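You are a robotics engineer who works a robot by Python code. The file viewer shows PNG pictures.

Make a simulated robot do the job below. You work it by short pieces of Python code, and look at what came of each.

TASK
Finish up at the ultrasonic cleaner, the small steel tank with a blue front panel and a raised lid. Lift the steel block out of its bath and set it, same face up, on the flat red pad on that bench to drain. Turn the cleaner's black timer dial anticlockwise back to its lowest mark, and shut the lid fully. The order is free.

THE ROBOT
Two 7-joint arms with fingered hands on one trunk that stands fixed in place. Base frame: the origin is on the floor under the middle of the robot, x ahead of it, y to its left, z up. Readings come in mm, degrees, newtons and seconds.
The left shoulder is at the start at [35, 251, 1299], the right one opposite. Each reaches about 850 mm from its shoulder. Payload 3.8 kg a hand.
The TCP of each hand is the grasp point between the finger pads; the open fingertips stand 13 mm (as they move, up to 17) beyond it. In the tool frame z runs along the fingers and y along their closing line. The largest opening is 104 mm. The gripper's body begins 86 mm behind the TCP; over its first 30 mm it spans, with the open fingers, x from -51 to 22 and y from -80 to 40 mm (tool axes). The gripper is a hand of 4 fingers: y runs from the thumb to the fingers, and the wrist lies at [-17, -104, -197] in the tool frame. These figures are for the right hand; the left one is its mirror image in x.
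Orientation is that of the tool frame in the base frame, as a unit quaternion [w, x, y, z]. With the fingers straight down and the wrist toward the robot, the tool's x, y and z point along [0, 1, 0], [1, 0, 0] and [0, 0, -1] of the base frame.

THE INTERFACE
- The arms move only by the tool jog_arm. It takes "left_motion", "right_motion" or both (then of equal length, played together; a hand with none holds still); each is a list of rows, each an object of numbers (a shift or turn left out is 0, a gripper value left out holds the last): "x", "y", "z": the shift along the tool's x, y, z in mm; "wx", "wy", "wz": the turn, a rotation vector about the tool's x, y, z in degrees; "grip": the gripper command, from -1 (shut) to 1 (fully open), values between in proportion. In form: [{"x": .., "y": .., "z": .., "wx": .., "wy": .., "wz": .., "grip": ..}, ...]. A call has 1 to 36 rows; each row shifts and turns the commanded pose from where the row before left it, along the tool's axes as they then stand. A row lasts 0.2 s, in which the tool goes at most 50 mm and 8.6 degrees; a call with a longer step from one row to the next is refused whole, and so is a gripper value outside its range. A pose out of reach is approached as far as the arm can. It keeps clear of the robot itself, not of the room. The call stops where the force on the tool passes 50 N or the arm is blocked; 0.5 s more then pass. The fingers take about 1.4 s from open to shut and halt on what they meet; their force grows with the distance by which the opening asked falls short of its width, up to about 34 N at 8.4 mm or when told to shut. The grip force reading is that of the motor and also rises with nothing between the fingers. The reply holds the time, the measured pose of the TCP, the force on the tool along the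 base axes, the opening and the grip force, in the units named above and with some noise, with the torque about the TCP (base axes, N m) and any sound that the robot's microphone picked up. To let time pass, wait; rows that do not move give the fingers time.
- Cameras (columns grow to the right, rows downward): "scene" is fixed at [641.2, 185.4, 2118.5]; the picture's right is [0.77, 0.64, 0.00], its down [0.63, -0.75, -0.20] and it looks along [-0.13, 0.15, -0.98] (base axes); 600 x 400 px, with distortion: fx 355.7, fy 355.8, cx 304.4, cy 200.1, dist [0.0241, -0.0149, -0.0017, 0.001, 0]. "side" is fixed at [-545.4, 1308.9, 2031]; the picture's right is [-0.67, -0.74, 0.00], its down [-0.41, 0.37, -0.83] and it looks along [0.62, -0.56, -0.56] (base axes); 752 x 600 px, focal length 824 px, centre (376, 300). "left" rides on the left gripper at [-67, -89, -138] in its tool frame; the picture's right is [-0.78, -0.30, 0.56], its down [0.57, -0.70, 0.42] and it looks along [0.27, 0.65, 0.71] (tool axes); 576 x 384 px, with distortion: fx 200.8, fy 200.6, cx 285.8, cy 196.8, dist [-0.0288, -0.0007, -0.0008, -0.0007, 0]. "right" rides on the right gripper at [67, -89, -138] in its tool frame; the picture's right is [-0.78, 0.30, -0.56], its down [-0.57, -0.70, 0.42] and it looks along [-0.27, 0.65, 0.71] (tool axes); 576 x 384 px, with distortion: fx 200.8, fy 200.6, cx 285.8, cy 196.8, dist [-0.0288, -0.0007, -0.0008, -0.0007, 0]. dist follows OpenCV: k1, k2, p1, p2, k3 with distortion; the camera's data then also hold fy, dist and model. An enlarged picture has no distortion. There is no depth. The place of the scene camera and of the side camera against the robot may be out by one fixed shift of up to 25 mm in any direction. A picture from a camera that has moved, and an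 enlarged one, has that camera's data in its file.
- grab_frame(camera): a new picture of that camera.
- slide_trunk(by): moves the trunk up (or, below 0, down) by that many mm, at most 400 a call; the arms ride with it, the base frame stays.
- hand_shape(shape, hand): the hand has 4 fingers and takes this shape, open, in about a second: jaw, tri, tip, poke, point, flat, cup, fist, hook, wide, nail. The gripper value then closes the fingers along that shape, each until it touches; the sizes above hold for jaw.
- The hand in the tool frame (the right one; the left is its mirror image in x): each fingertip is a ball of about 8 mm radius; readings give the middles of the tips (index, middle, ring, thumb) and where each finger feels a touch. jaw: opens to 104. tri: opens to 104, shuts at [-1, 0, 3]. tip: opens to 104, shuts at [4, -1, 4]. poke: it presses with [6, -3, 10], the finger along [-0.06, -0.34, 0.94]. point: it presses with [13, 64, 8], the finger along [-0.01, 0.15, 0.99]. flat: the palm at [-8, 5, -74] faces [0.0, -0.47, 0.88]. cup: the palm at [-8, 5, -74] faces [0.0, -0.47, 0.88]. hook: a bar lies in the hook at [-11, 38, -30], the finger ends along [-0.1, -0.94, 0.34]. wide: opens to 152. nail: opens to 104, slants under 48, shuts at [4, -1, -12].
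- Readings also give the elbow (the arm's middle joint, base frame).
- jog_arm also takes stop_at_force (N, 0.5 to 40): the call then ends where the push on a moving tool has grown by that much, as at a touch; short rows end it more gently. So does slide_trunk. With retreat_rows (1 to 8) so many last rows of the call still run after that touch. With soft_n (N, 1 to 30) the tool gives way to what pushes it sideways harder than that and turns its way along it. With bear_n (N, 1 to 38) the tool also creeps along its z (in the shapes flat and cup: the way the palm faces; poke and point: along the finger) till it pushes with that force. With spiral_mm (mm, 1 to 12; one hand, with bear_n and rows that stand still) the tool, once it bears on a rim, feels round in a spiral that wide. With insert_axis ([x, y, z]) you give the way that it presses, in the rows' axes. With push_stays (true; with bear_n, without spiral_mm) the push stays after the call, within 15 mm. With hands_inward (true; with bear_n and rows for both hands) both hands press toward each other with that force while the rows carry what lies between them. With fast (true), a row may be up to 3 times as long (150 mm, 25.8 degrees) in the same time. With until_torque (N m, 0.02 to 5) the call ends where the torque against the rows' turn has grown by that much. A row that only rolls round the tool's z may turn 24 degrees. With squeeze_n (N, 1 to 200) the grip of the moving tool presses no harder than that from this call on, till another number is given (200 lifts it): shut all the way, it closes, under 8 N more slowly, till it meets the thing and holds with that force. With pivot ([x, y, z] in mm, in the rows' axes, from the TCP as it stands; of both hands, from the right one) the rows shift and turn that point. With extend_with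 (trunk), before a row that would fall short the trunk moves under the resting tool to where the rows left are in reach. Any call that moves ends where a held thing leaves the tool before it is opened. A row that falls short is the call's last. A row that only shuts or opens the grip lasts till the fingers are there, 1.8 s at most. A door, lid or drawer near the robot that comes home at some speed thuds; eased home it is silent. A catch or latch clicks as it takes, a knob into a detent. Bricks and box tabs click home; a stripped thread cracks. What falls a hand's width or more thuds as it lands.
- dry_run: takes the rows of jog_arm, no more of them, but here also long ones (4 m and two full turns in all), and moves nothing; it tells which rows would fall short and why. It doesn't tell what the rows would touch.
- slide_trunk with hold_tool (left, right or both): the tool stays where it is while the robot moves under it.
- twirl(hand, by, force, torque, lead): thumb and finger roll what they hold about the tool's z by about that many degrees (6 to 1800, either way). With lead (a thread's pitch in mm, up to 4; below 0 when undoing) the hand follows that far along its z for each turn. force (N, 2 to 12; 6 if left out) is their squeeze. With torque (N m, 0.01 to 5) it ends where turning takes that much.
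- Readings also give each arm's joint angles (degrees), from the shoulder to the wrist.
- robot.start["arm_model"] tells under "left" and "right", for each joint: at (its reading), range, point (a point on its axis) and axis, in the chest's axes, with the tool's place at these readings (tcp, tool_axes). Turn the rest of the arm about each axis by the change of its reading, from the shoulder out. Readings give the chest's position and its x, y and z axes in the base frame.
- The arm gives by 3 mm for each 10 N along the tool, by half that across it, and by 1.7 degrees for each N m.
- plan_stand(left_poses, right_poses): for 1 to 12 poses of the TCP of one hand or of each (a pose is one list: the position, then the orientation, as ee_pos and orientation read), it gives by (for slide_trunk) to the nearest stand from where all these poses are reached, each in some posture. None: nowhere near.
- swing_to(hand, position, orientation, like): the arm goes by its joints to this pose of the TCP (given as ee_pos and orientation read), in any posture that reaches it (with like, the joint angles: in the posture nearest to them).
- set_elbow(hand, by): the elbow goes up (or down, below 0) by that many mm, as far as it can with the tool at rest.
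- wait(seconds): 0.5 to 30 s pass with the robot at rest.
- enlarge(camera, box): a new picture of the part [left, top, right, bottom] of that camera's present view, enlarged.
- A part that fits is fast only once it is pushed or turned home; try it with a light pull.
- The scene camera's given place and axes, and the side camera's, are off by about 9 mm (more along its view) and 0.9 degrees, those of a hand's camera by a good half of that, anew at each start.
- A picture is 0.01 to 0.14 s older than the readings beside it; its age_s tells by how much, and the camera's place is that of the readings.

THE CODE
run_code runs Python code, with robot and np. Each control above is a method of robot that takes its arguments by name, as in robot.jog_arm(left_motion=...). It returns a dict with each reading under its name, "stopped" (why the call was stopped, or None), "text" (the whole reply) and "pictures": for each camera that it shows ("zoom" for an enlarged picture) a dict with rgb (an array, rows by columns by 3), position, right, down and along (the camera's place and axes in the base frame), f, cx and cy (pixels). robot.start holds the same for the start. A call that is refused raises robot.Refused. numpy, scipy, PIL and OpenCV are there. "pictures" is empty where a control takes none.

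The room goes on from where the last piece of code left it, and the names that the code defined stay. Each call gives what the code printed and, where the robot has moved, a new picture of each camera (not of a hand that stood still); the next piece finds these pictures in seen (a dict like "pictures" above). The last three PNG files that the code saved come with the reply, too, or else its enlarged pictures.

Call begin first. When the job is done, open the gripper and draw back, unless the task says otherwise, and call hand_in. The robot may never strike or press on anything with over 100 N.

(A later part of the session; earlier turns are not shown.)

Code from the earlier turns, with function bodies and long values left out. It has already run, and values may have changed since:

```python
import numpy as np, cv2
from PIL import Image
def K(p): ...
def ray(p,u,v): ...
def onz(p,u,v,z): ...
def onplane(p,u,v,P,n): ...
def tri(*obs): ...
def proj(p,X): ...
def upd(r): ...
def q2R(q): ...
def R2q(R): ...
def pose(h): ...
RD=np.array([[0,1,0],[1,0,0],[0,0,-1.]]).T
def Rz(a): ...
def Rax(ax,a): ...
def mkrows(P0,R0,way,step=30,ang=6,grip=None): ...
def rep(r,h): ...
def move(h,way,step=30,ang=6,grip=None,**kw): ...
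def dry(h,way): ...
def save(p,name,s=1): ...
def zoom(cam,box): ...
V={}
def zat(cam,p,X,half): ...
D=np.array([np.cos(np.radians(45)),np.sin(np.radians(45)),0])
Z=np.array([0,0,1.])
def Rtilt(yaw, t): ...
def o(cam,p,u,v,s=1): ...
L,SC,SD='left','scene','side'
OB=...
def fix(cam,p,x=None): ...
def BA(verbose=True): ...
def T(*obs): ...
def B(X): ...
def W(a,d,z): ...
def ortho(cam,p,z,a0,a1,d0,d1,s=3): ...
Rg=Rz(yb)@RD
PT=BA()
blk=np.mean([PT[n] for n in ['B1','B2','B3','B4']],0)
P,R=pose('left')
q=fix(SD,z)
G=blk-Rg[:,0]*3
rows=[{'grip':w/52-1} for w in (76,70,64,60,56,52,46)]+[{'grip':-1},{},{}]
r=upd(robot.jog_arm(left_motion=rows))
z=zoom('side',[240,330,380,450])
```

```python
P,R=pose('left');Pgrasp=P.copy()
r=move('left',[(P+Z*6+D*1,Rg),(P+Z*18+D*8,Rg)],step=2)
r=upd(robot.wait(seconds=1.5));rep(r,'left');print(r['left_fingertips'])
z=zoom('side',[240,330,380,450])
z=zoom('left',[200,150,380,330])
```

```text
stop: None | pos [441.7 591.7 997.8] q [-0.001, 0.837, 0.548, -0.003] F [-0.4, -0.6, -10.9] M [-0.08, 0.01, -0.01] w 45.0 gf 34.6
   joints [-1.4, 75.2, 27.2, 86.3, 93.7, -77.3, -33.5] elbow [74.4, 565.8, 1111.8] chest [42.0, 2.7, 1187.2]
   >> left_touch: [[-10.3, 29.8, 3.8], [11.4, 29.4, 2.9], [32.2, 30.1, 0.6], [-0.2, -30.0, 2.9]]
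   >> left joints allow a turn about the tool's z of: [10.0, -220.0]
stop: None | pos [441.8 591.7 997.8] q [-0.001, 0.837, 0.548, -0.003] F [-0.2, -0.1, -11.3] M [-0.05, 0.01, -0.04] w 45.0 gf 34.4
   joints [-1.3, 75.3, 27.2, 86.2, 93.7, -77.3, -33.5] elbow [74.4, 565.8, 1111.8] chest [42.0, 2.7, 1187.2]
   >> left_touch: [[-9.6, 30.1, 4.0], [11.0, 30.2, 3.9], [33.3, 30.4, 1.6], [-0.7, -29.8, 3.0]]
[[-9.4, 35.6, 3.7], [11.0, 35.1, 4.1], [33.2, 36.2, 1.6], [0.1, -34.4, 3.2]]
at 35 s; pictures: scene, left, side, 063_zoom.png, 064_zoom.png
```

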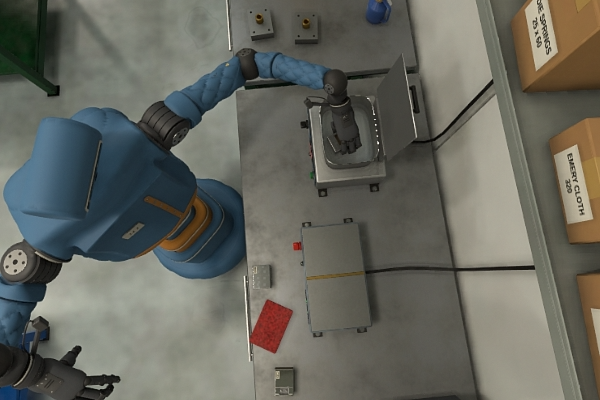

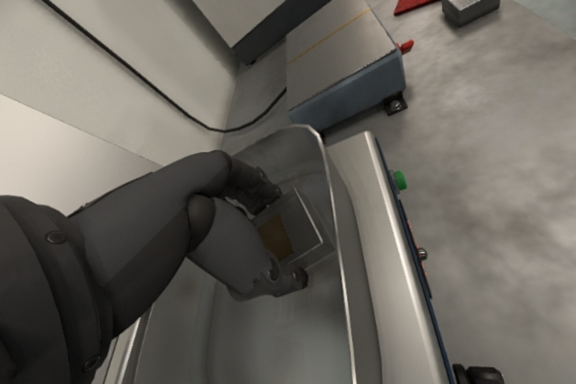

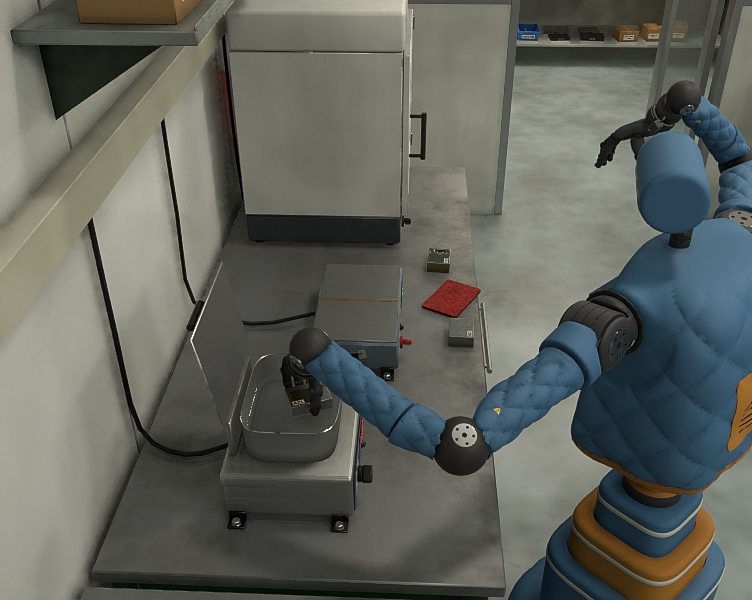

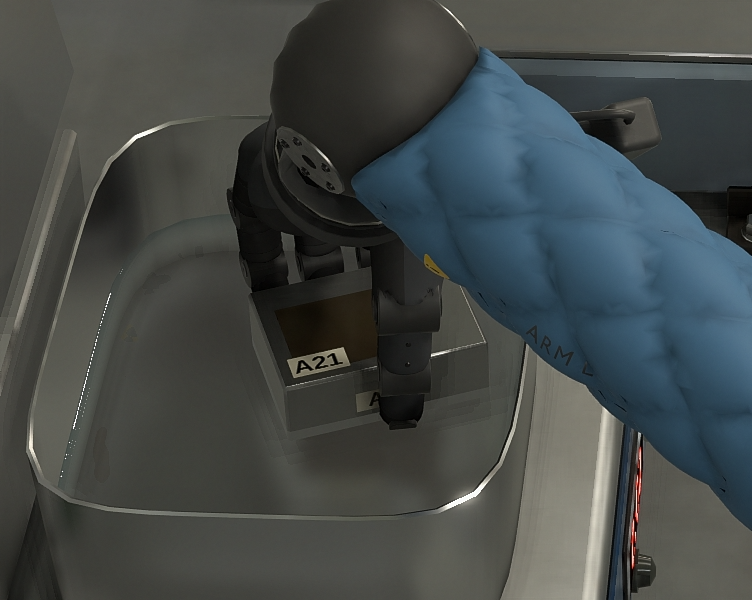

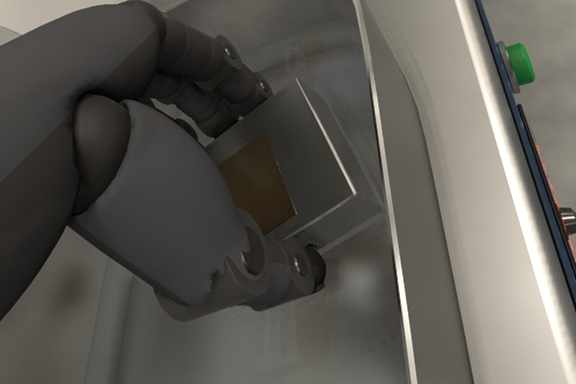

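```python
h0=z
r=upd(robot.wait(seconds=5));rep(r,'left')
P,R=pose('left')
r=move('left',[(P+Z*40+D*10,Rg),(np.r_[(P+D*10)[:2],1085],Rg)],step=6)
r=upd(robot.wait(seconds=3));rep(r,'left')
h1=zoom('left',[200,150,380,330])
Image.fromarray(np.clip(np.hstack([h0['rgb'],h1['rgb']])*1.6,0,255).astype(np.uint8)).save('1.png')
pad=np.mean([PT[n] for n in ['pad1','pad2','pad3','pad4']],0);print(pad,B(pad))
Rp=Rz(16)@RD
way=[(W(-60,600,1085),Rg),(W(60,520,1060),Rz(-15)@RD),(W(200,480,1000),Rz(0)@RD),(np.r_[pad[:2],960],Rp),(np.r_[pad[:2],865],Rp)]
dry('left',way)
```

```text
stop: None | pos [441.8 591.7 997.7] q [-0.001, 0.837, 0.548, -0.003] F [-0.5, -0.7, -10.8] M [-0.07, 0.04, -0.02] w 45.0 gf 33.6
   joints [-1.4, 75.3, 27.2, 86.2, 93.7, -77.3, -33.5] elbow [74.4, 565.8, 1111.8] chest [42.0, 2.7, 1187.2]
   >> left_touch: [[-9.8, 30.2, 3.6], [10.9, 30.2, 4.1], [33.0, 30.1, 0.8], [-0.1, -30.8, 3.5]]
stop: None | pos [ 448.4  599.1 1085.1] q [0.003, 0.838, 0.546, 0.002] F [-0.2, -0.7, -11.3] M [-0.03, 0.04, -0.01] w 44.8 gf 33.8
   joints [6.1, 87.9, 20.7, 80.5, 104.7, -78.8, -32.9] elbow [87.0, 573.6, 1185.3] chest [42.0, 2.7, 1187.2]
   >> left_touch: [[-9.7, 29.9, 3.1], [11.0, 29.4, 3.7], [32.6, 30.4, 1.6], [0.3, -29.9, 3.0]]
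   >> left joints allow a turn about the tool's z of: [70.0, -210.0]
stop: None | pos [ 448.5  599.2 1084.7] q [0.003, 0.837, 0.547, 0.002] F [0.1, -0.5, -11.9] M [-0.06, -0.01, -0.02] w 44.8 gf 34.3
   joints [6.1, 87.9, 20.7, 80.5, 104.7, -78.7, -32.9] elbow [87.0, 573.6, 1185.3] chest [42.1, 2.8, 1187.2]
   >> left_touch: [[-10.1, 29.5, 4.1], [11.3, 30.5, 4.3], [32.8, 30.2, 0.8], [1.1, -30.3, 3.0]]
[643.7 -27.  851. ] [474.3 436.1 851. ]
16 every row is in reach
left fingertips at the last pose, as now bent (base frame): [[680.0, -27.0, 859.0], [675.0, -6.0, 859.0], [669.0, 15.0, 863.0], [610.0, -35.0, 861.0]]
at 46 s; pictures: scene, left, side, 1.png
```

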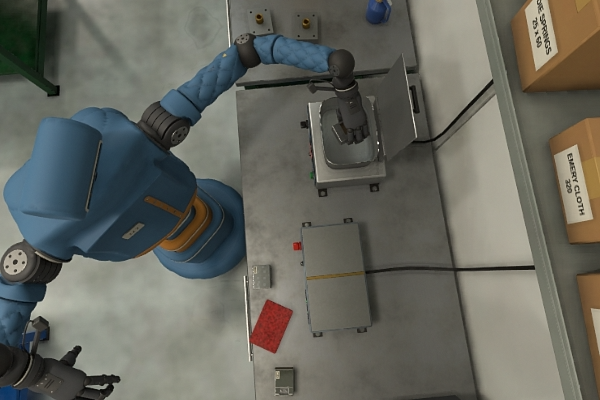

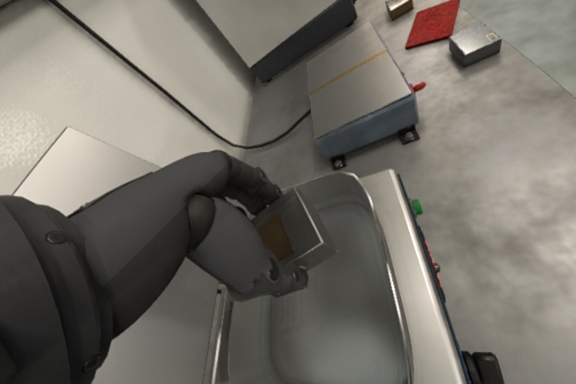

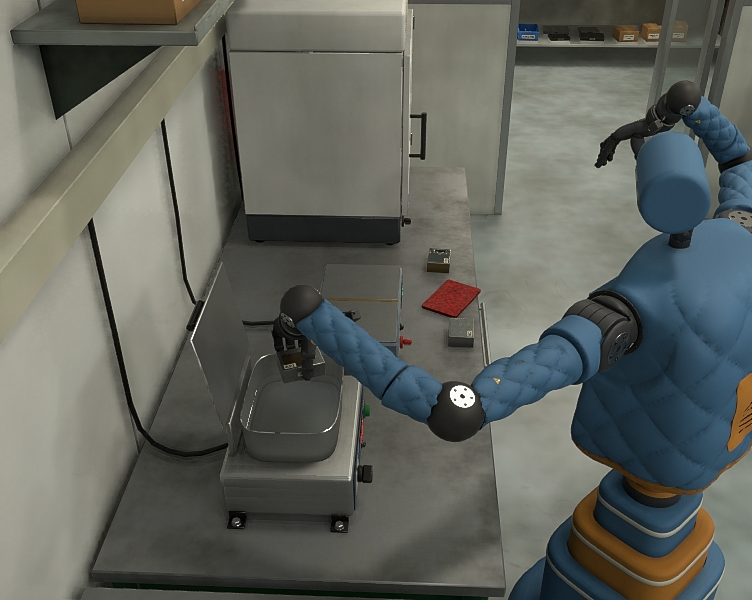

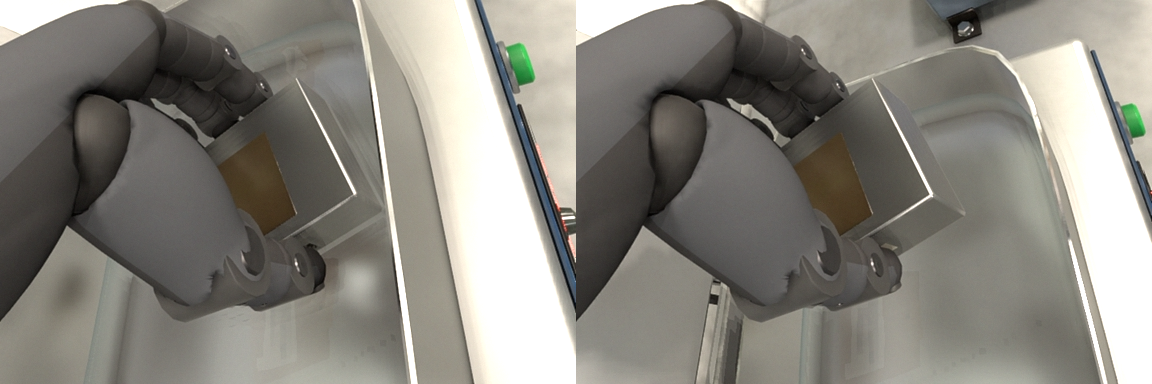

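```python
r=move('left',[(W(-50,610,1085),Rg),(W(60,530,1060),Rz(-15)@RD)],step=16,ang=3)
if not r['stopped']:
    r=move('left',[(W(200,490,1010),Rz(0)@RD),(np.r_[pad[:2],960],Rp)],step=16,ang=3)
V['e']=robot.grab_frame(camera='left')['pictures']['left']
V['e_z1']=zat('left',V['e'],pad,80)
V['r1']=robot.grab_frame(camera='right')['pictures']['right']
V['r1_z1']=zat('right',V['r1'],pad+Z*30,70)
save(V['e_z1'],'1.png',2);save(V['r1_z1'],'2.png',2)
```

```text
stop: None | pos [ 417.   331.9 1058.8] q [-0.003, 0.794, 0.608, -0.003] F [-0.7, 0.1, -10.4] M [-0.04, 0.02, -0.01] w 44.2 gf 34.0
   joints [1.2, 98.8, 16.7, 133.9, 84.2, -61.5, 35.6] elbow [90.7, 569.7, 1237.8] chest [41.4, 0.8, 1186.3]
   >> left_touch: [[-10.3, 29.7, 4.0], [10.5, 29.3, 3.3], [33.0, 30.2, 1.3], [0.1, -29.5, 2.6]]
   >> left joints allow a turn about the tool's z of: [210.0, -140.0]
stop: None | pos [542.8 126.6 994. ] q [0.003, 0.671, 0.741, 0.002] F [0.3, -0.5, -10.3] M [-0.05, 0.02, 0.01] w 43.4 gf 34.1
   joints [-64.5, 146.6, 69.0, 113.4, 62.2, -72.5, 92.6] elbow [333.4, 403.7, 1266.7] chest [44.8, -0.0, 1181.1]
   >> left_touch: [[-10.3, 29.7, 4.1], [11.6, 30.4, 4.1], [32.7, 29.8, 0.4], [0.5, -30.4, 3.0]]
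   >> left hand out of reach, approached as far as the arm can: row 17 (row 17: joint 1, 2 at its end (1 is at the shoulder); short by 13.0 mm and 1.0 degrees)
   >> left joints allow a turn about the tool's z of: [100.0, 0.0]
at 55 s; pictures: scene, left, side, 1.png, 2.png
```

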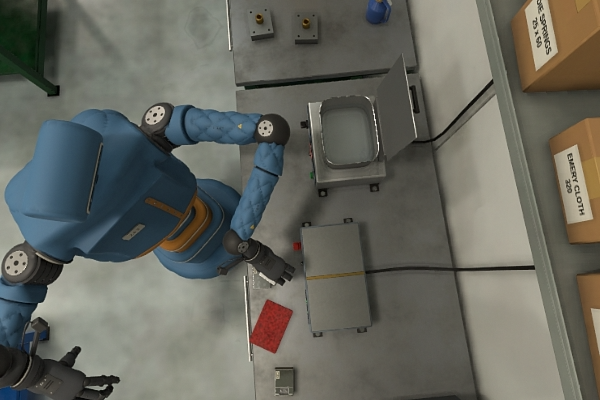

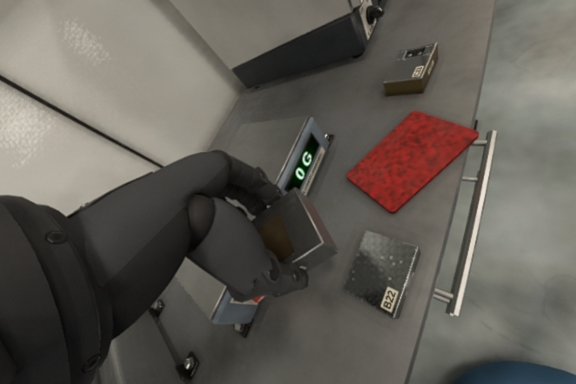

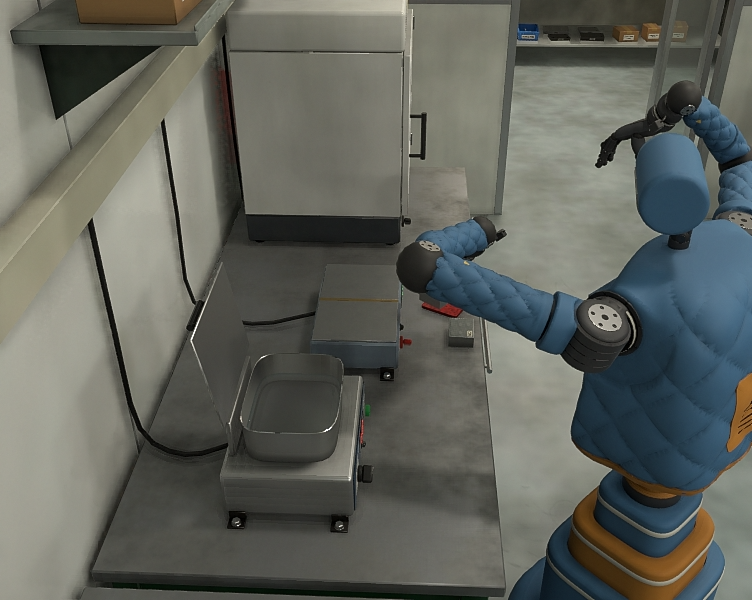

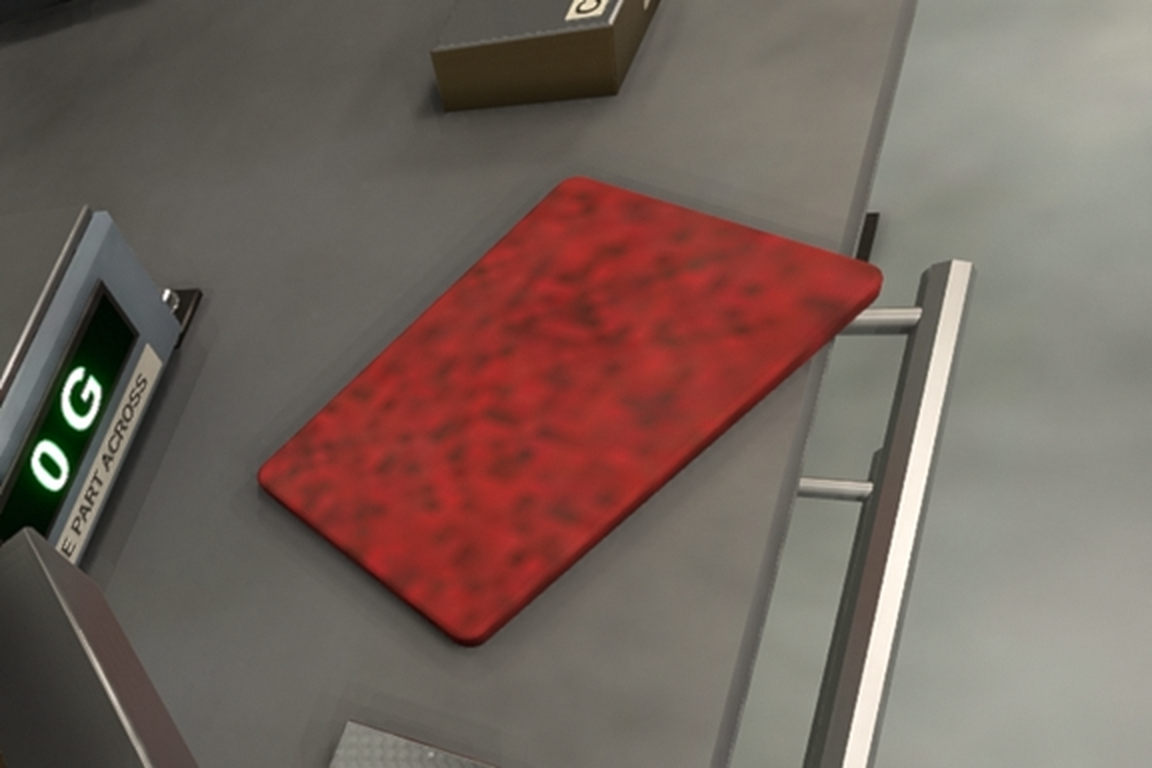

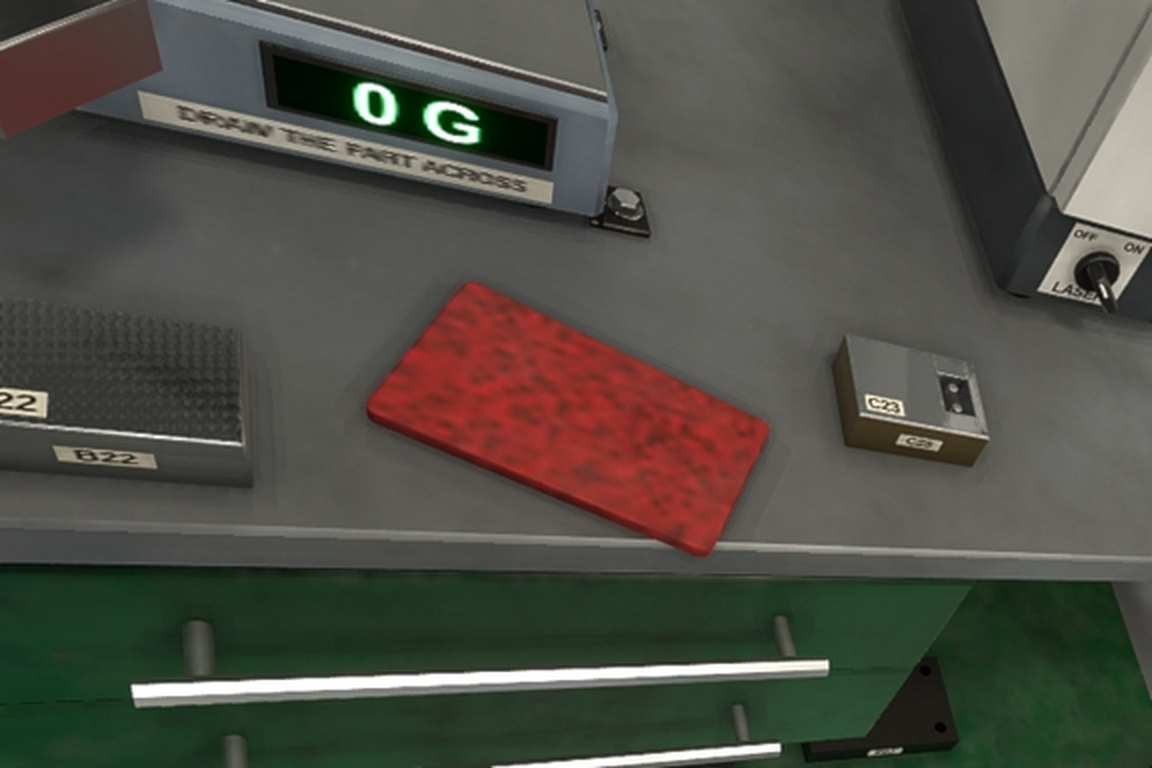

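```python
r=move('left',[(W(200,490,1010),Rz(0)@RD),(W(40,540,1055),Rz(-15)@RD)],step=16,ang=3)
r=upd(robot.set_elbow(hand='left',by=-140));rep(r,'left')
way=[(W(200,490,1000),Rz(0)@RD),(np.r_[pad[:2],960],Rp),(np.r_[pad[:2],865],Rp)]
P0,R0=pose('left');rows=mkrows(P0,R0,way,16,3);print(len(rows))
print(robot.dry_run(left_motion=rows[:36])['text'])
```

```text
stop: None | pos [ 409.6  354.4 1055.6] q [-0.002, 0.793, 0.609, 0.001] F [0.1, 0.4, -11.6] M [-0.03, 0.0, 0.01] w 43.7 gf 34.5
   joints [-30.0, 87.9, 51.1, 133.8, 81.5, -69.8, 29.6] elbow [80.6, 570.9, 1190.6] chest [40.8, 0.5, 1189.4]
   >> left_touch: [[-10.1, 30.0, 3.4], [10.8, 30.5, 4.2], [33.1, 30.6, -0.4], [0.2, -29.9, 3.1]]
   >> left joints allow a turn about the tool's z of: [200.0, -140.0]
stop: None | pos [ 409.8  355.  1054.9] q [-0.002, 0.793, 0.609, 0.0] F [-1.2, 3.0, -9.0] M [-0.08, -0.05, 0.03] w 43.7 gf 33.8
   joints [22.6, 65.7, 10.2, 133.6, 73.4, -93.4, 24.2] elbow [121.2, 547.1, 1080.0] chest [40.8, 1.6, 1192.6]
   >> left_touch: [[-10.2, 29.3, 4.1], [11.1, 28.8, 4.3], [33.4, 30.1, -0.1], [0.3, -29.9, 3.4]]
36
every row is in reach
left fingertips at the last pose, as now bent (base frame): [[680.0, -29.0, 863.0], [675.0, -8.0, 863.0], [669.0, 13.0, 867.0], [611.0, -38.0, 864.0]]
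at 62 s; pictures: scene, left, side
```

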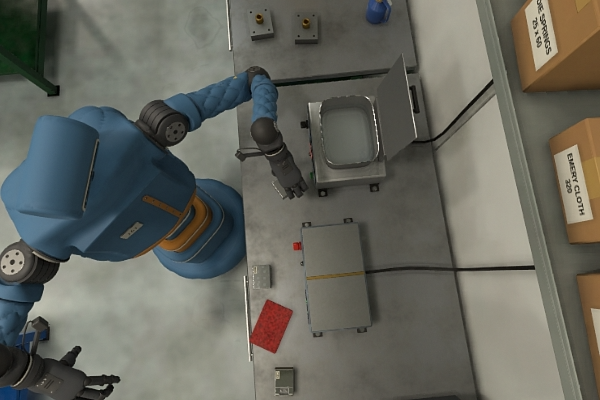

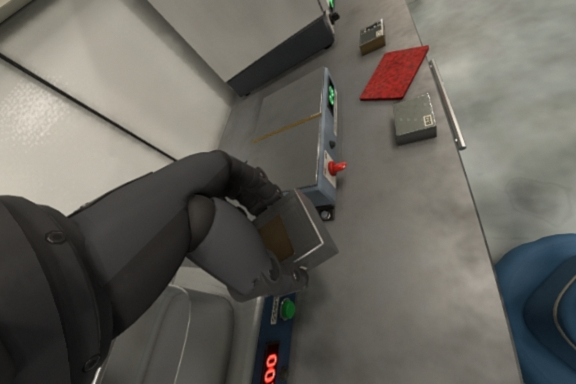

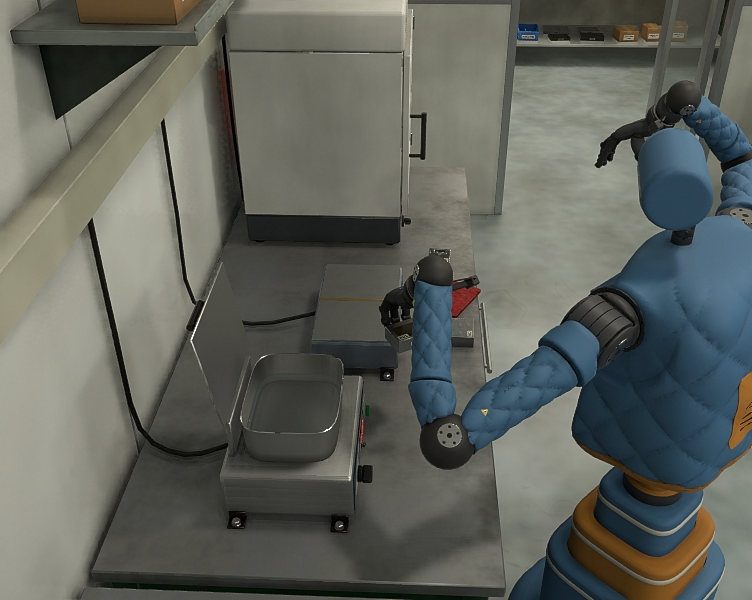

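```python
RT='right'
OB['pad1']+= [o(L,V['e_z1'],468,643,2),o(RT,V['r1_z1'],367,406,2)]
OB['pad2']+= [o(L,V['e_z1'],257,474,2),o(RT,V['r1_z1'],471,281,2)]
OB['pad3']+= [o(L,V['e_z1'],571,175,2),o(RT,V['r1_z1'],771,424,2)]
OB['pad4']+= [o(L,V['e_z1'],882,272,2),o(RT,V['r1_z1'],708,549,2)]
OB['C23lab']+=[o(RT,V['r1_z1'],884,406,2)]
PT=BA()
pad=np.mean([PT[n] for n in ['pad1','pad2','pad3','pad4']],0)
dv=PT['pad2']-PT['pad3']+PT['pad1']-PT['pad4'];yp=np.degrees(np.arctan2(dv[1],dv[0]))-90;print(pad,yp)
Rp=Rz(yp)@RD
Gp=pad-Rp[:,0]*4
r=move('left',[(W(200,490,1000),Rz(0)@RD)],step=16,ang=3)
if not r['stopped']:
    r=move('left',[(np.r_[Gp[:2],950],Rp),(np.r_[Gp[:2],900],Rp)],step=14,ang=3)
z=zoom('scene',[230,270,330,380])
z=zat('right',robot.grab_frame(camera='right')['pictures']['right'],pad+Z*30,60)
```

```text
rms 0.6691392525517781
left [3.38, -1.19, -3.16, 0.35, -0.11, 0.37] [2.42, 1.87, 3.02, 0.11, 0.09, 0.09]
right [1.84, 2.78, 2.26, -0.14, 0.34, -0.43] [3.89, 3.83, 3.85, 0.32, 0.34, 0.36]
scene [-16.17, -4.84, -7.04, 0.41, 0.06, 0.41] [7.45, 7.53, 4.5, 0.34, 0.35, 0.12]
side [6.97, 2.93, -5.73, 0.4, -0.36, 0.28] [5.08, 6.15, 5.74, 0.17, 0.15, 0.23]
P1 [464.2 612.7 993. ] sd [0.7 0.6 4.4] res [0.7, 0.4, 0.4, 0.2, 1.4]
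P2 [444.7 567.7 992.8] sd [0.6 0.5 4.4] res [0.3, 0.1, 0.0, 0.1, 0.1]
P3 [408.6 583.2 993.4] sd [0.6 0.5 4.4] res [0.2, 0.8, 0.6, 0.2, 0.3, 1.4]
B1 [479.4 613.2 992.9] sd [0.7 0.7 4.4] res [1.3, 0.9, 0.1, 0.1]
B2 [448.2 541.5 992.3] sd [0.7 0.6 4.4] res [1.2, 1.1, 0.9, 0.2, 0.7, 1.0]
B3 [394.6 564.2 991.6] sd [0.7 0.6 4.4] res [1.7, 2.9, 0.6, 0.1]
B4 [425.9 636.4 992.3] sd [0.7 0.6 4.4] res [1.2, 0.5, 0.2, 0.5]
sb_back [629.3 424.2 857.6] sd [1.9 0.9 5.3] res [1.3, 2.4, 0.7]
sb_front [523.7 315.1 854.3] sd [1.3 1.2 4.6] res [2.7, 1.2, 0.8, 0.4]
st_back [657.1 423.6 933.3] sd [2.  0.9 5. ] res [1.3, 1.7, 0.7, 2.3]
cb_front [494.1 444.2 851.4] sd [1.2 1.2 5.4] res [0.5, 0.3, 1.1]
cb_back [629.3 578.5 856.9] sd [1.6 2.2 7. ] res [0.3, 0.5]
pad1 [579.2  30.6 854.9] sd [1.2 0.9 4.5] res [2.0, 3.9, 0.4, 0.1, 0.6]
pad2 [674.1  58.  853.4] sd [1.5 1.  4.6] res [1.0, 0.2, 1.7, 1.8, 0.1]
pad3 [716.3 -85.  853. ] sd [1.9 1.2 4.9] res [0.3, 0.6, 0.9, 1.3, 0.2]
pad4 [ 622.  -111.4  853.6] sd [1.6 1.3 4.9] res [0.2, 0.7, 1.1, 1.3, 0.6]
lidn [ 453.1  812.7 1239.4] sd [1.1 1.1 4.3] res [0.4, 0.3, 0.8, 1.1]
lidf [ 629.6  638.9 1239.1] sd [1.7 1.2 4.3] res [0.3, 0.4, 1.5, 1.1]
B22lab [486.3  81.  877.1] sd [1.5 1.4 4.7] res [0.4, 1.1, 1.3]
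C23lab [ 761.3 -123.7  875.1] sd [2.2 1.5 5. ] res [1.8, 1.8, 0.4, 0.5]
[647.9 -26.9 853.7] 16.59514018041017
stop: None | pos [ 488.4  203.2 1000.7] q [0.001, 0.708, 0.706, 0.0] F [-1.1, 0.4, -11.6] M [-0.07, -0.03, 0.03] w 43.4 gf 34.3
   joints [55.6, 41.0, -39.8, 128.3, 41.1, -105.3, 54.6] elbow [266.6, 447.2, 1040.8] chest [41.5, -0.5, 1188.9]
   >> left_touch: [[-10.1, 30.2, 4.0], [11.6, 29.4, 4.5], [32.8, 30.1, 1.2], [0.8, -30.1, 2.9]]
   >> left joints allow a turn about the tool's z of: [230.0, -130.0]
stop: None | pos [650.4 -29.7 901.7] q [-0.003, 0.598, 0.801, -0.001] F [0.1, -1.0, -11.5] M [-0.07, -0.04, -0.04] w 43.1 gf 33.7
   joints [78.2, -4.2, -76.3, 57.2, 31.4, -83.3, 76.7] elbow [364.7, 197.8, 1099.7] chest [42.2, -1.1, 1189.7]
   >> left_touch: [[-9.6, 29.2, 4.2], [11.0, 31.2, 4.3], [32.7, 29.7, 1.1], [1.5, -30.2, 3.0]]
   >> left joints allow a turn about the tool's z of: [90.0, -30.0]
at 71 s; pictures: scene, left, side, 085_zoom.png, 087_zoom.png
```

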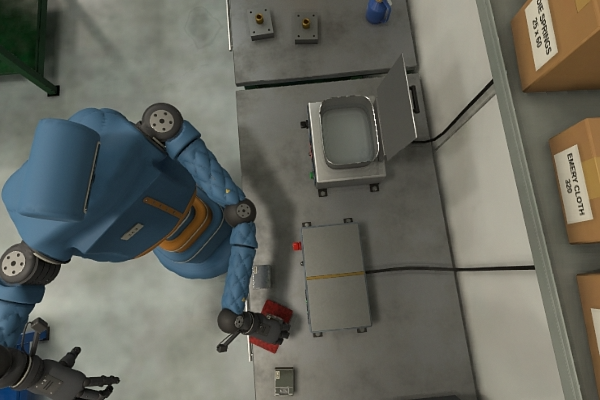

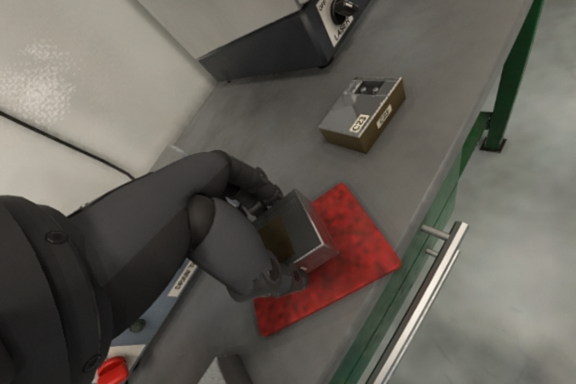

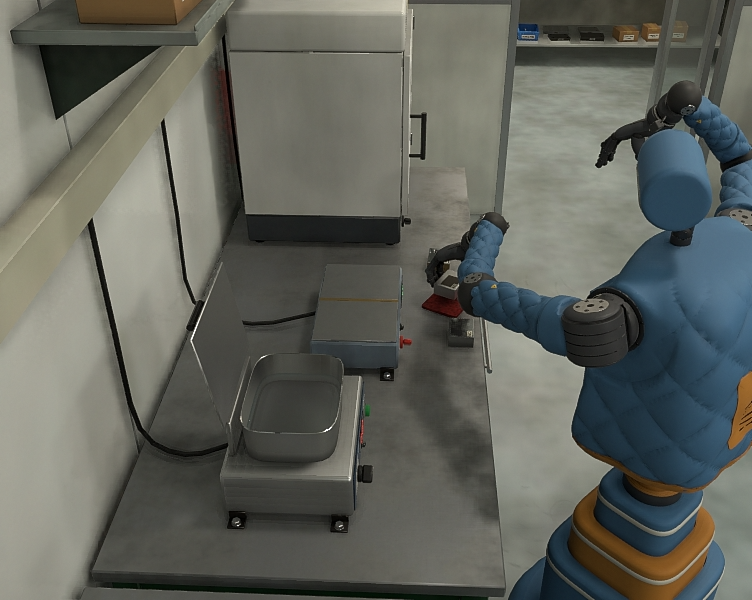

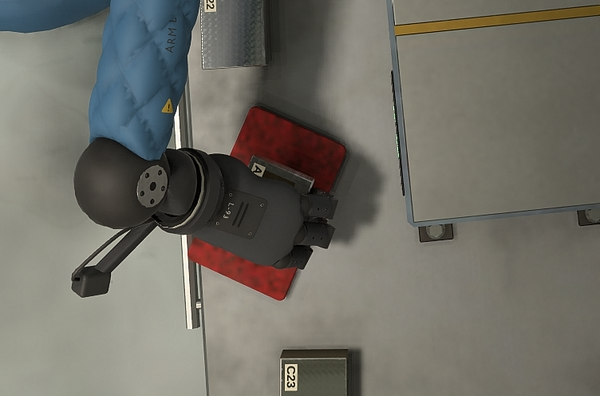

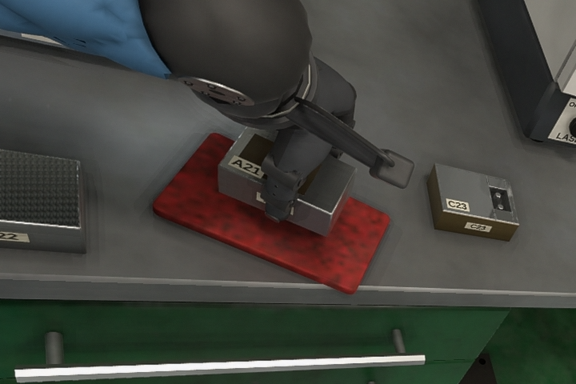

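```python
r=move('left',[(np.r_[Gp[:2],882],Rp)],step=4,stop_at_force=7)
if not r['stopped']:
    r=move('left',[(np.r_[Gp[:2],858],Rp)],step=1,stop_at_force=8)
r=upd(robot.wait(seconds=0.6));rep(r,'left')
z=zat('right',robot.grab_frame(camera='right')['pictures']['right'],pad+Z*10,45)
```

```text
stop: None | pos [649.6 -29.4 881.6] q [0.003, 0.595, 0.804, 0.001] F [-0.2, 0.3, -10.0] M [-0.04, 0.0, -0.02] w 43.1 gf 33.9
   joints [80.5, -3.8, -85.4, 56.4, 37.2, -79.1, 82.2] elbow [367.3, 200.7, 1107.1] chest [42.0, -1.2, 1190.2]
   >> left_touch: [[-10.6, 29.9, 3.5], [11.6, 30.3, 4.0], [32.9, 30.0, 1.5], [0.9, -30.1, 2.8]]
   >> left joints allow a turn about the tool's z of: [90.0, -30.0]
stop: stopped in row 8 (left hand): the force on the tool changed by as much as was asked; the commanded pose now lies on the row's line, as far along as the tool got | pos [648.5 -30.7 878.7] q [-0.003, 0.595, 0.804, 0.0] F [-0.8, -0.2, -7.6] M [-0.01, 0.08, -0.01] w 43.1 gf 34.0
   joints [80.3, -4.2, -85.1, 55.5, 37.4, -79.0, 81.4] elbow [365.3, 195.3, 1106.7] chest [41.7, -1.1, 1190.2]
   >> left_touch: [[-9.7, 29.6, 3.5], [11.1, 30.8, 4.3], [32.7, 29.8, 1.3], [1.2, -29.5, 3.5]]
   >> left joints allow a turn about the tool's z of: [90.0, -30.0]
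   >> stopped in row 8 (left hand): the force on the tool changed by as much as was asked; the commanded pose now lies on the row's line, as far along as the tool got
stop: None | pos [648.7 -30.7 878.8] q [-0.003, 0.595, 0.804, 0.0] F [-0.9, 1.5, -8.1] M [0.04, 0.1, 0.01] w 43.1 gf 33.8
   joints [80.3, -4.2, -85.1, 55.5, 37.3, -79.0, 81.5] elbow [365.3, 195.3, 1106.7] chest [41.7, -1.2, 1190.2]
   >> left_touch: [[-9.9, 30.1, 4.6], [11.1, 30.3, 3.6], [33.0, 29.9, 0.9], [1.0, -30.0, 2.7]]
at 75 s; pictures: scene, left, side, 093_zoom.png
```

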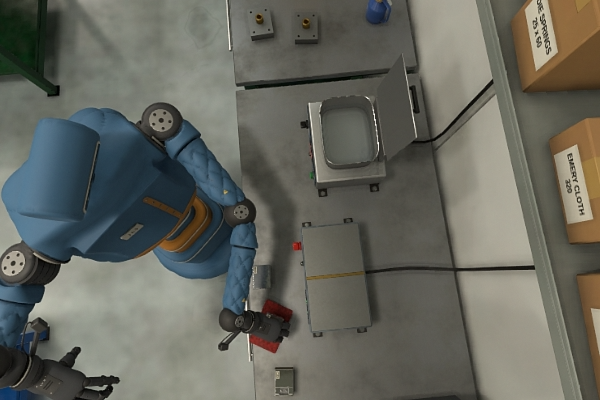

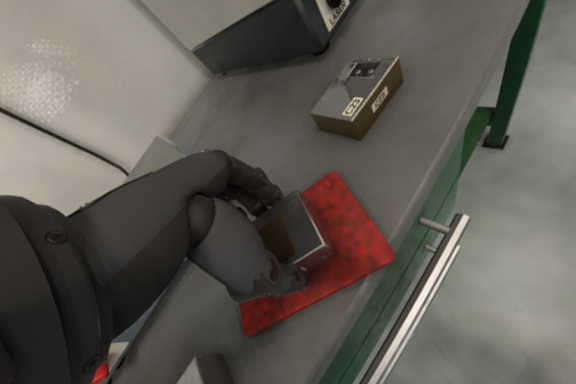

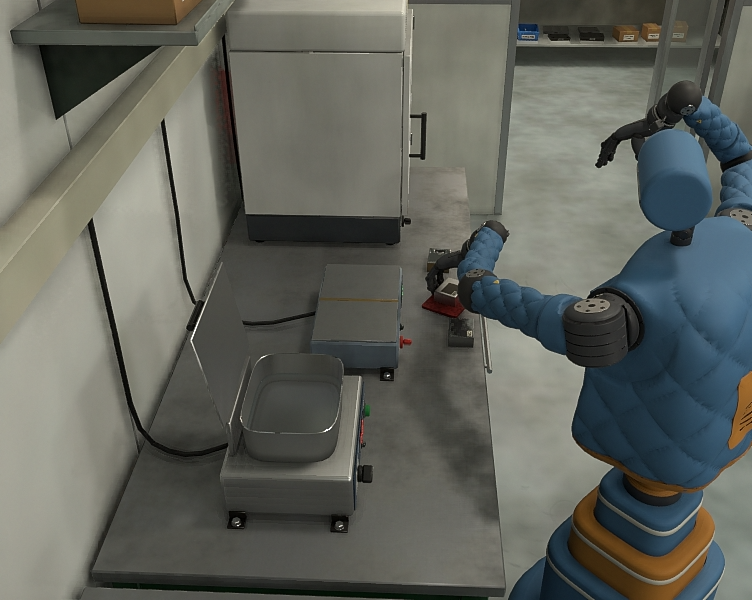

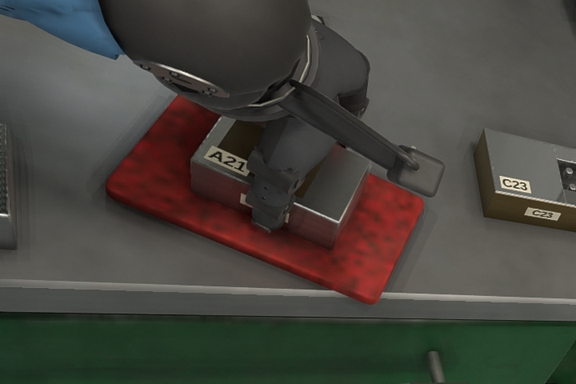

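```python
r=upd(robot.jog_arm(left_motion=[{'z':0.8},{'z':0.8},{'z':0.8},{},{},{}]));rep(r,'left')
if r['left_ft_force'][2]>-4:
    r=upd(robot.jog_arm(left_motion=[{'grip':w/52-1} for w in (50,56,62,68,74,80,84)]+[{},{}]));rep(r,'left')
    P,R=pose('left')
    r=move('left',[(P+Z*30,Rp)],step=6)
    r=move('left',[(P+Z*110,Rp)],step=20)
z=zat('right',robot.grab_frame(camera='right')['pictures']['right'],pad+Z*10,45)
V['f']=robot.grab_frame(camera='left')['pictures']['left']
V['f_z1']=zat('left',V['f'],pad+Z*20,80)
```

```text
stop: None | pos [648.7 -31.  878.6] q [0.0, 0.595, 0.804, 0.0] F [0.4, 0.4, -5.1] M [-0.04, 0.19, -0.01] w 43.3 gf 33.6
   joints [80.2, -4.1, -85.1, 55.8, 37.0, -78.8, 81.8] elbow [365.3, 195.3, 1106.7] chest [42.1, -1.4, 1189.7]
   >> left_touch: [[-9.7, 30.2, 3.9], [11.1, 28.5, 4.3], [32.2, 29.7, 0.0], [0.5, -30.7, 3.4]]
   >> left joints allow a turn about the tool's z of: [90.0, -20.0]
at 77 s; pictures: scene, side, 097_zoom.png, 099_zoom.png
```

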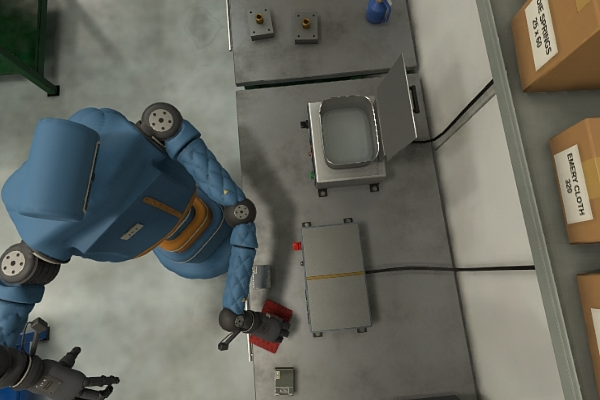

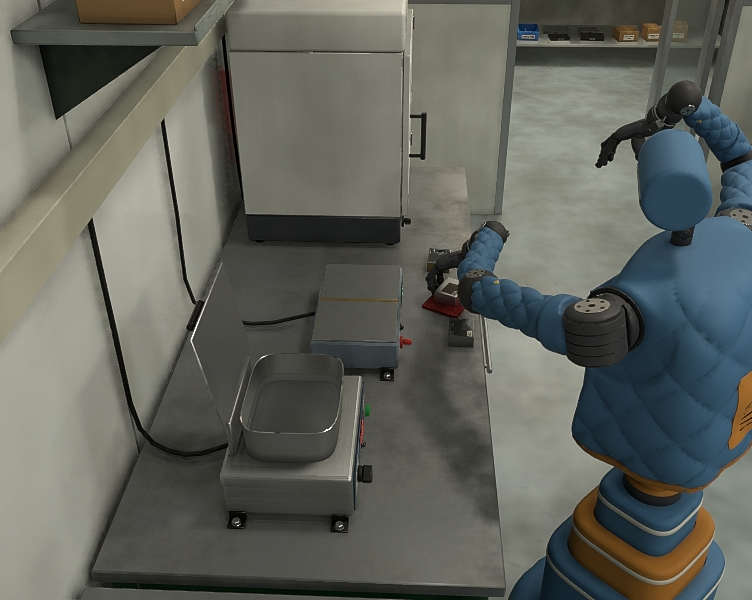

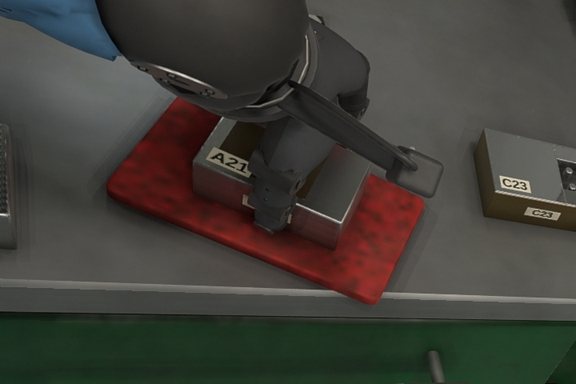

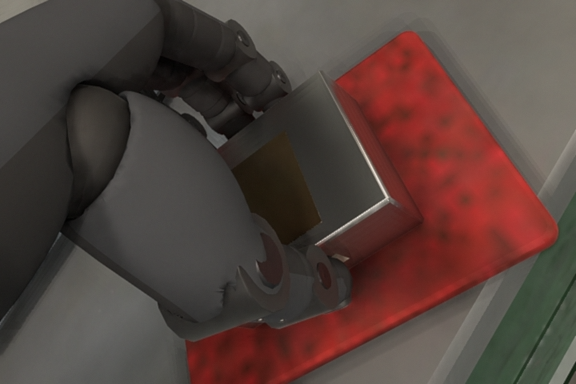

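```python
r=upd(robot.jog_arm(left_motion=[{'z':0.7},{'z':0.7},{'z':0.7},{},{},{}]));rep(r,'left')
if r['left_ft_force'][2]>-4:
    r=upd(robot.jog_arm(left_motion=[{'grip':w/52-1} for w in (50,56,62,68,74,80,84)]+[{},{}]));rep(r,'left')
    P,R=pose('left')
    r=move('left',[(P+Z*30,Rp)],step=6)
    r=move('left',[(P+Z*110,Rp)],step=20)
z=zat('right',robot.grab_frame(camera='right')['pictures']['right'],pad+Z*10,45)
V['f']=robot.grab_frame(camera='left')['pictures']['left']
V['f_z1']=zat('left',V['f'],pad+Z*20,80)
```

```text
stop: None | pos [647.2 -31.4 877.1] q [-0.001, 0.594, 0.804, -0.001] F [0.9, -0.9, 1.0] M [-0.01, 0.28, -0.01] w 43.3 gf 34.6
   joints [80.1, -4.3, -85.0, 55.2, 37.1, -78.6, 81.5] elbow [365.8, 197.7, 1106.1] chest [40.6, -1.2, 1190.3]
   >> left_touch: [[-9.8, 30.2, 4.0], [11.1, 28.7, 4.8], [32.1, 28.2, -0.4], [0.8, -30.8, 3.6]]
   >> left joints allow a turn about the tool's z of: [90.0, -20.0]
stop: None | pos [648.2 -29.3 879.2] q [-0.008, 0.595, 0.804, -0.002] F [-0.2, -0.4, -0.8] M [0.03, -0.01, 0.0] w 85.9 gf 0.1
   joints [80.2, -4.4, -84.7, 55.0, 37.6, -79.3, 80.8] elbow [364.5, 196.4, 1105.0] chest [40.6, -1.1, 1190.3]
   >> left joints allow a turn about the tool's z of: [90.0, -30.0]
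stop: None | pos [647.6 -31.1 901.6] q [0.009, 0.598, 0.802, 0.001] F [0.5, 0.9, 0.2] M [-0.01, -0.01, 0.01] w 85.9 gf 0.0
   joints [81.7, -2.7, -83.5, 59.3, 37.1, -81.1, 81.6] elbow [368.7, 204.9, 1112.0] chest [40.6, -1.1, 1190.3]
   >> left joints allow a turn about the tool's z of: [100.0, -30.0]
stop: None | pos [647.5 -29.7 991.1] q [0.0, 0.598, 0.801, 0.005] F [-0.5, -0.1, 1.2] M [0.01, 0.0, 0.01] w 85.9 gf 0.0
   joints [92.9, -2.0, -84.7, 61.5, 48.0, -86.6, 79.8] elbow [378.8, 209.2, 1173.5] chest [42.0, -2.0, 1188.2]
   >> left joints allow a turn about the tool's z of: [100.0, -30.0]
at 85 s; pictures: scene, left, side, 106_zoom.png, 108_zoom.png
```

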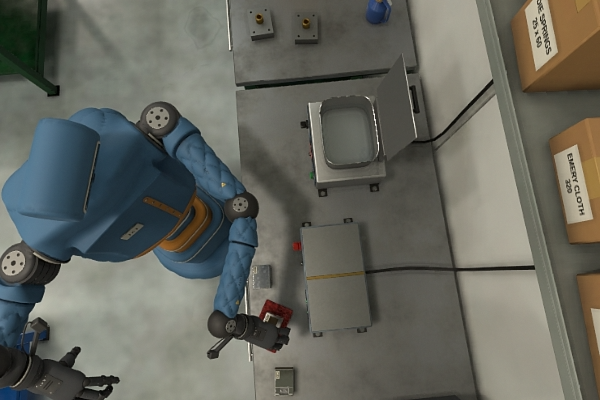

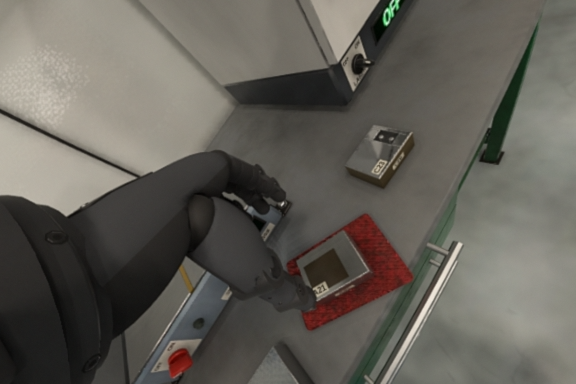

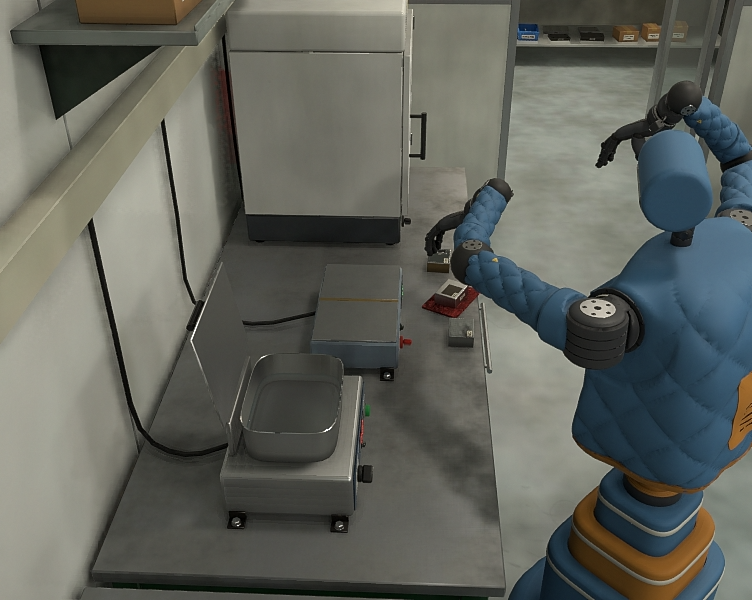

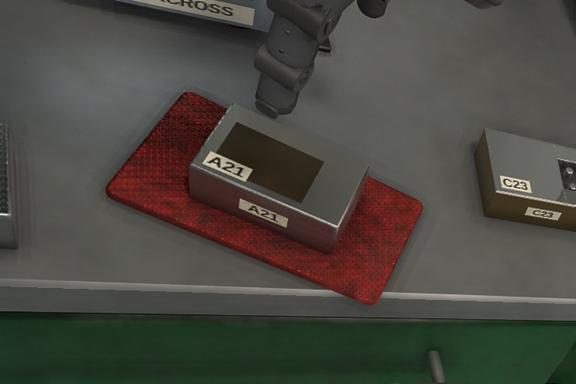

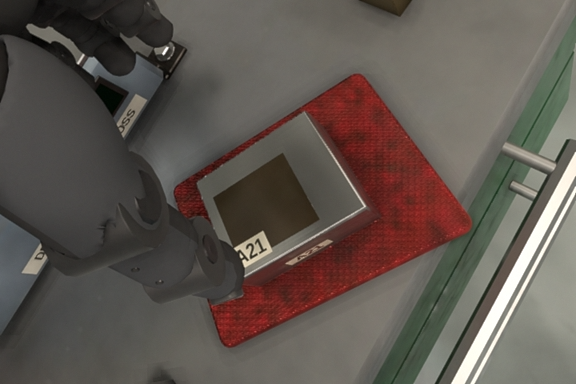

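```python
r=move('left',[(W(200,480,1030),Rz(10)@RD),(W(0,520,1050),Rz(25)@RD)],step=30,ang=5)
r=upd(robot.slide_trunk(by=220,hold_tool='left'));rep(r,'left');rep(r,'right')
way=[(W(-200,520,1020),Rtilt(45,10)),(W(-250,530,960),Rtilt(45,30))]
dry('left',way)
```

```text
stop: None | pos [ 398.4  329.6 1043.3] q [0.0, 0.566, 0.825, -0.004] F [0.9, -0.6, -0.4] M [-0.03, 0.03, 0.02] w 85.9 gf 0.1
   joints [89.9, 79.6, -71.5, 144.1, 63.2, -94.2, 82.1] elbow [142.4, 562.0, 1195.2] chest [39.8, 0.8, 1193.6]
   >> left hand out of reach, approached as far as the arm can: row 16 (row 16: joint 4 at its end (1 is at the shoulder); short by 20.0 mm and 1.0 degrees)
   >> left joints allow a turn about the tool's z of: [250.0, -100.0]
stop: None | pos [ 398.8  329.4 1041.2] q [0.0, 0.565, 0.825, -0.004] F [0.2, -0.6, -0.3] M [-0.05, 0.02, -0.01] w 85.9 gf 0.1
   joints [64.0, 70.5, -96.5, 128.4, 23.6, -71.7, 96.9] elbow [140.1, 545.1, 1348.4] chest [7.0, -0.4, 1409.1]
stop: None | pos [ 379.8 -301.3 1439.9] q [-0.001, 0.708, 0.707, 0.0] F [0.0, 0.6, 0.2] M [0.02, 0.0, 0.01] w 103.7 gf 0.0
   joints [89.8, 60.5, -37.9, 124.2, -95.2, 114.5, -125.6] elbow [198.7, -520.9, 1429.2] chest [7.0, -0.4, 1409.1]
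7 every row is in reach
left fingertips at the last pose, as now bent (base frame): [[236.0, 575.0, 983.0], [220.0, 590.0, 982.0], [203.0, 605.0, 985.0], [167.0, 520.0, 933.0]]
at 93 s; pictures: scene, right, left, side
```

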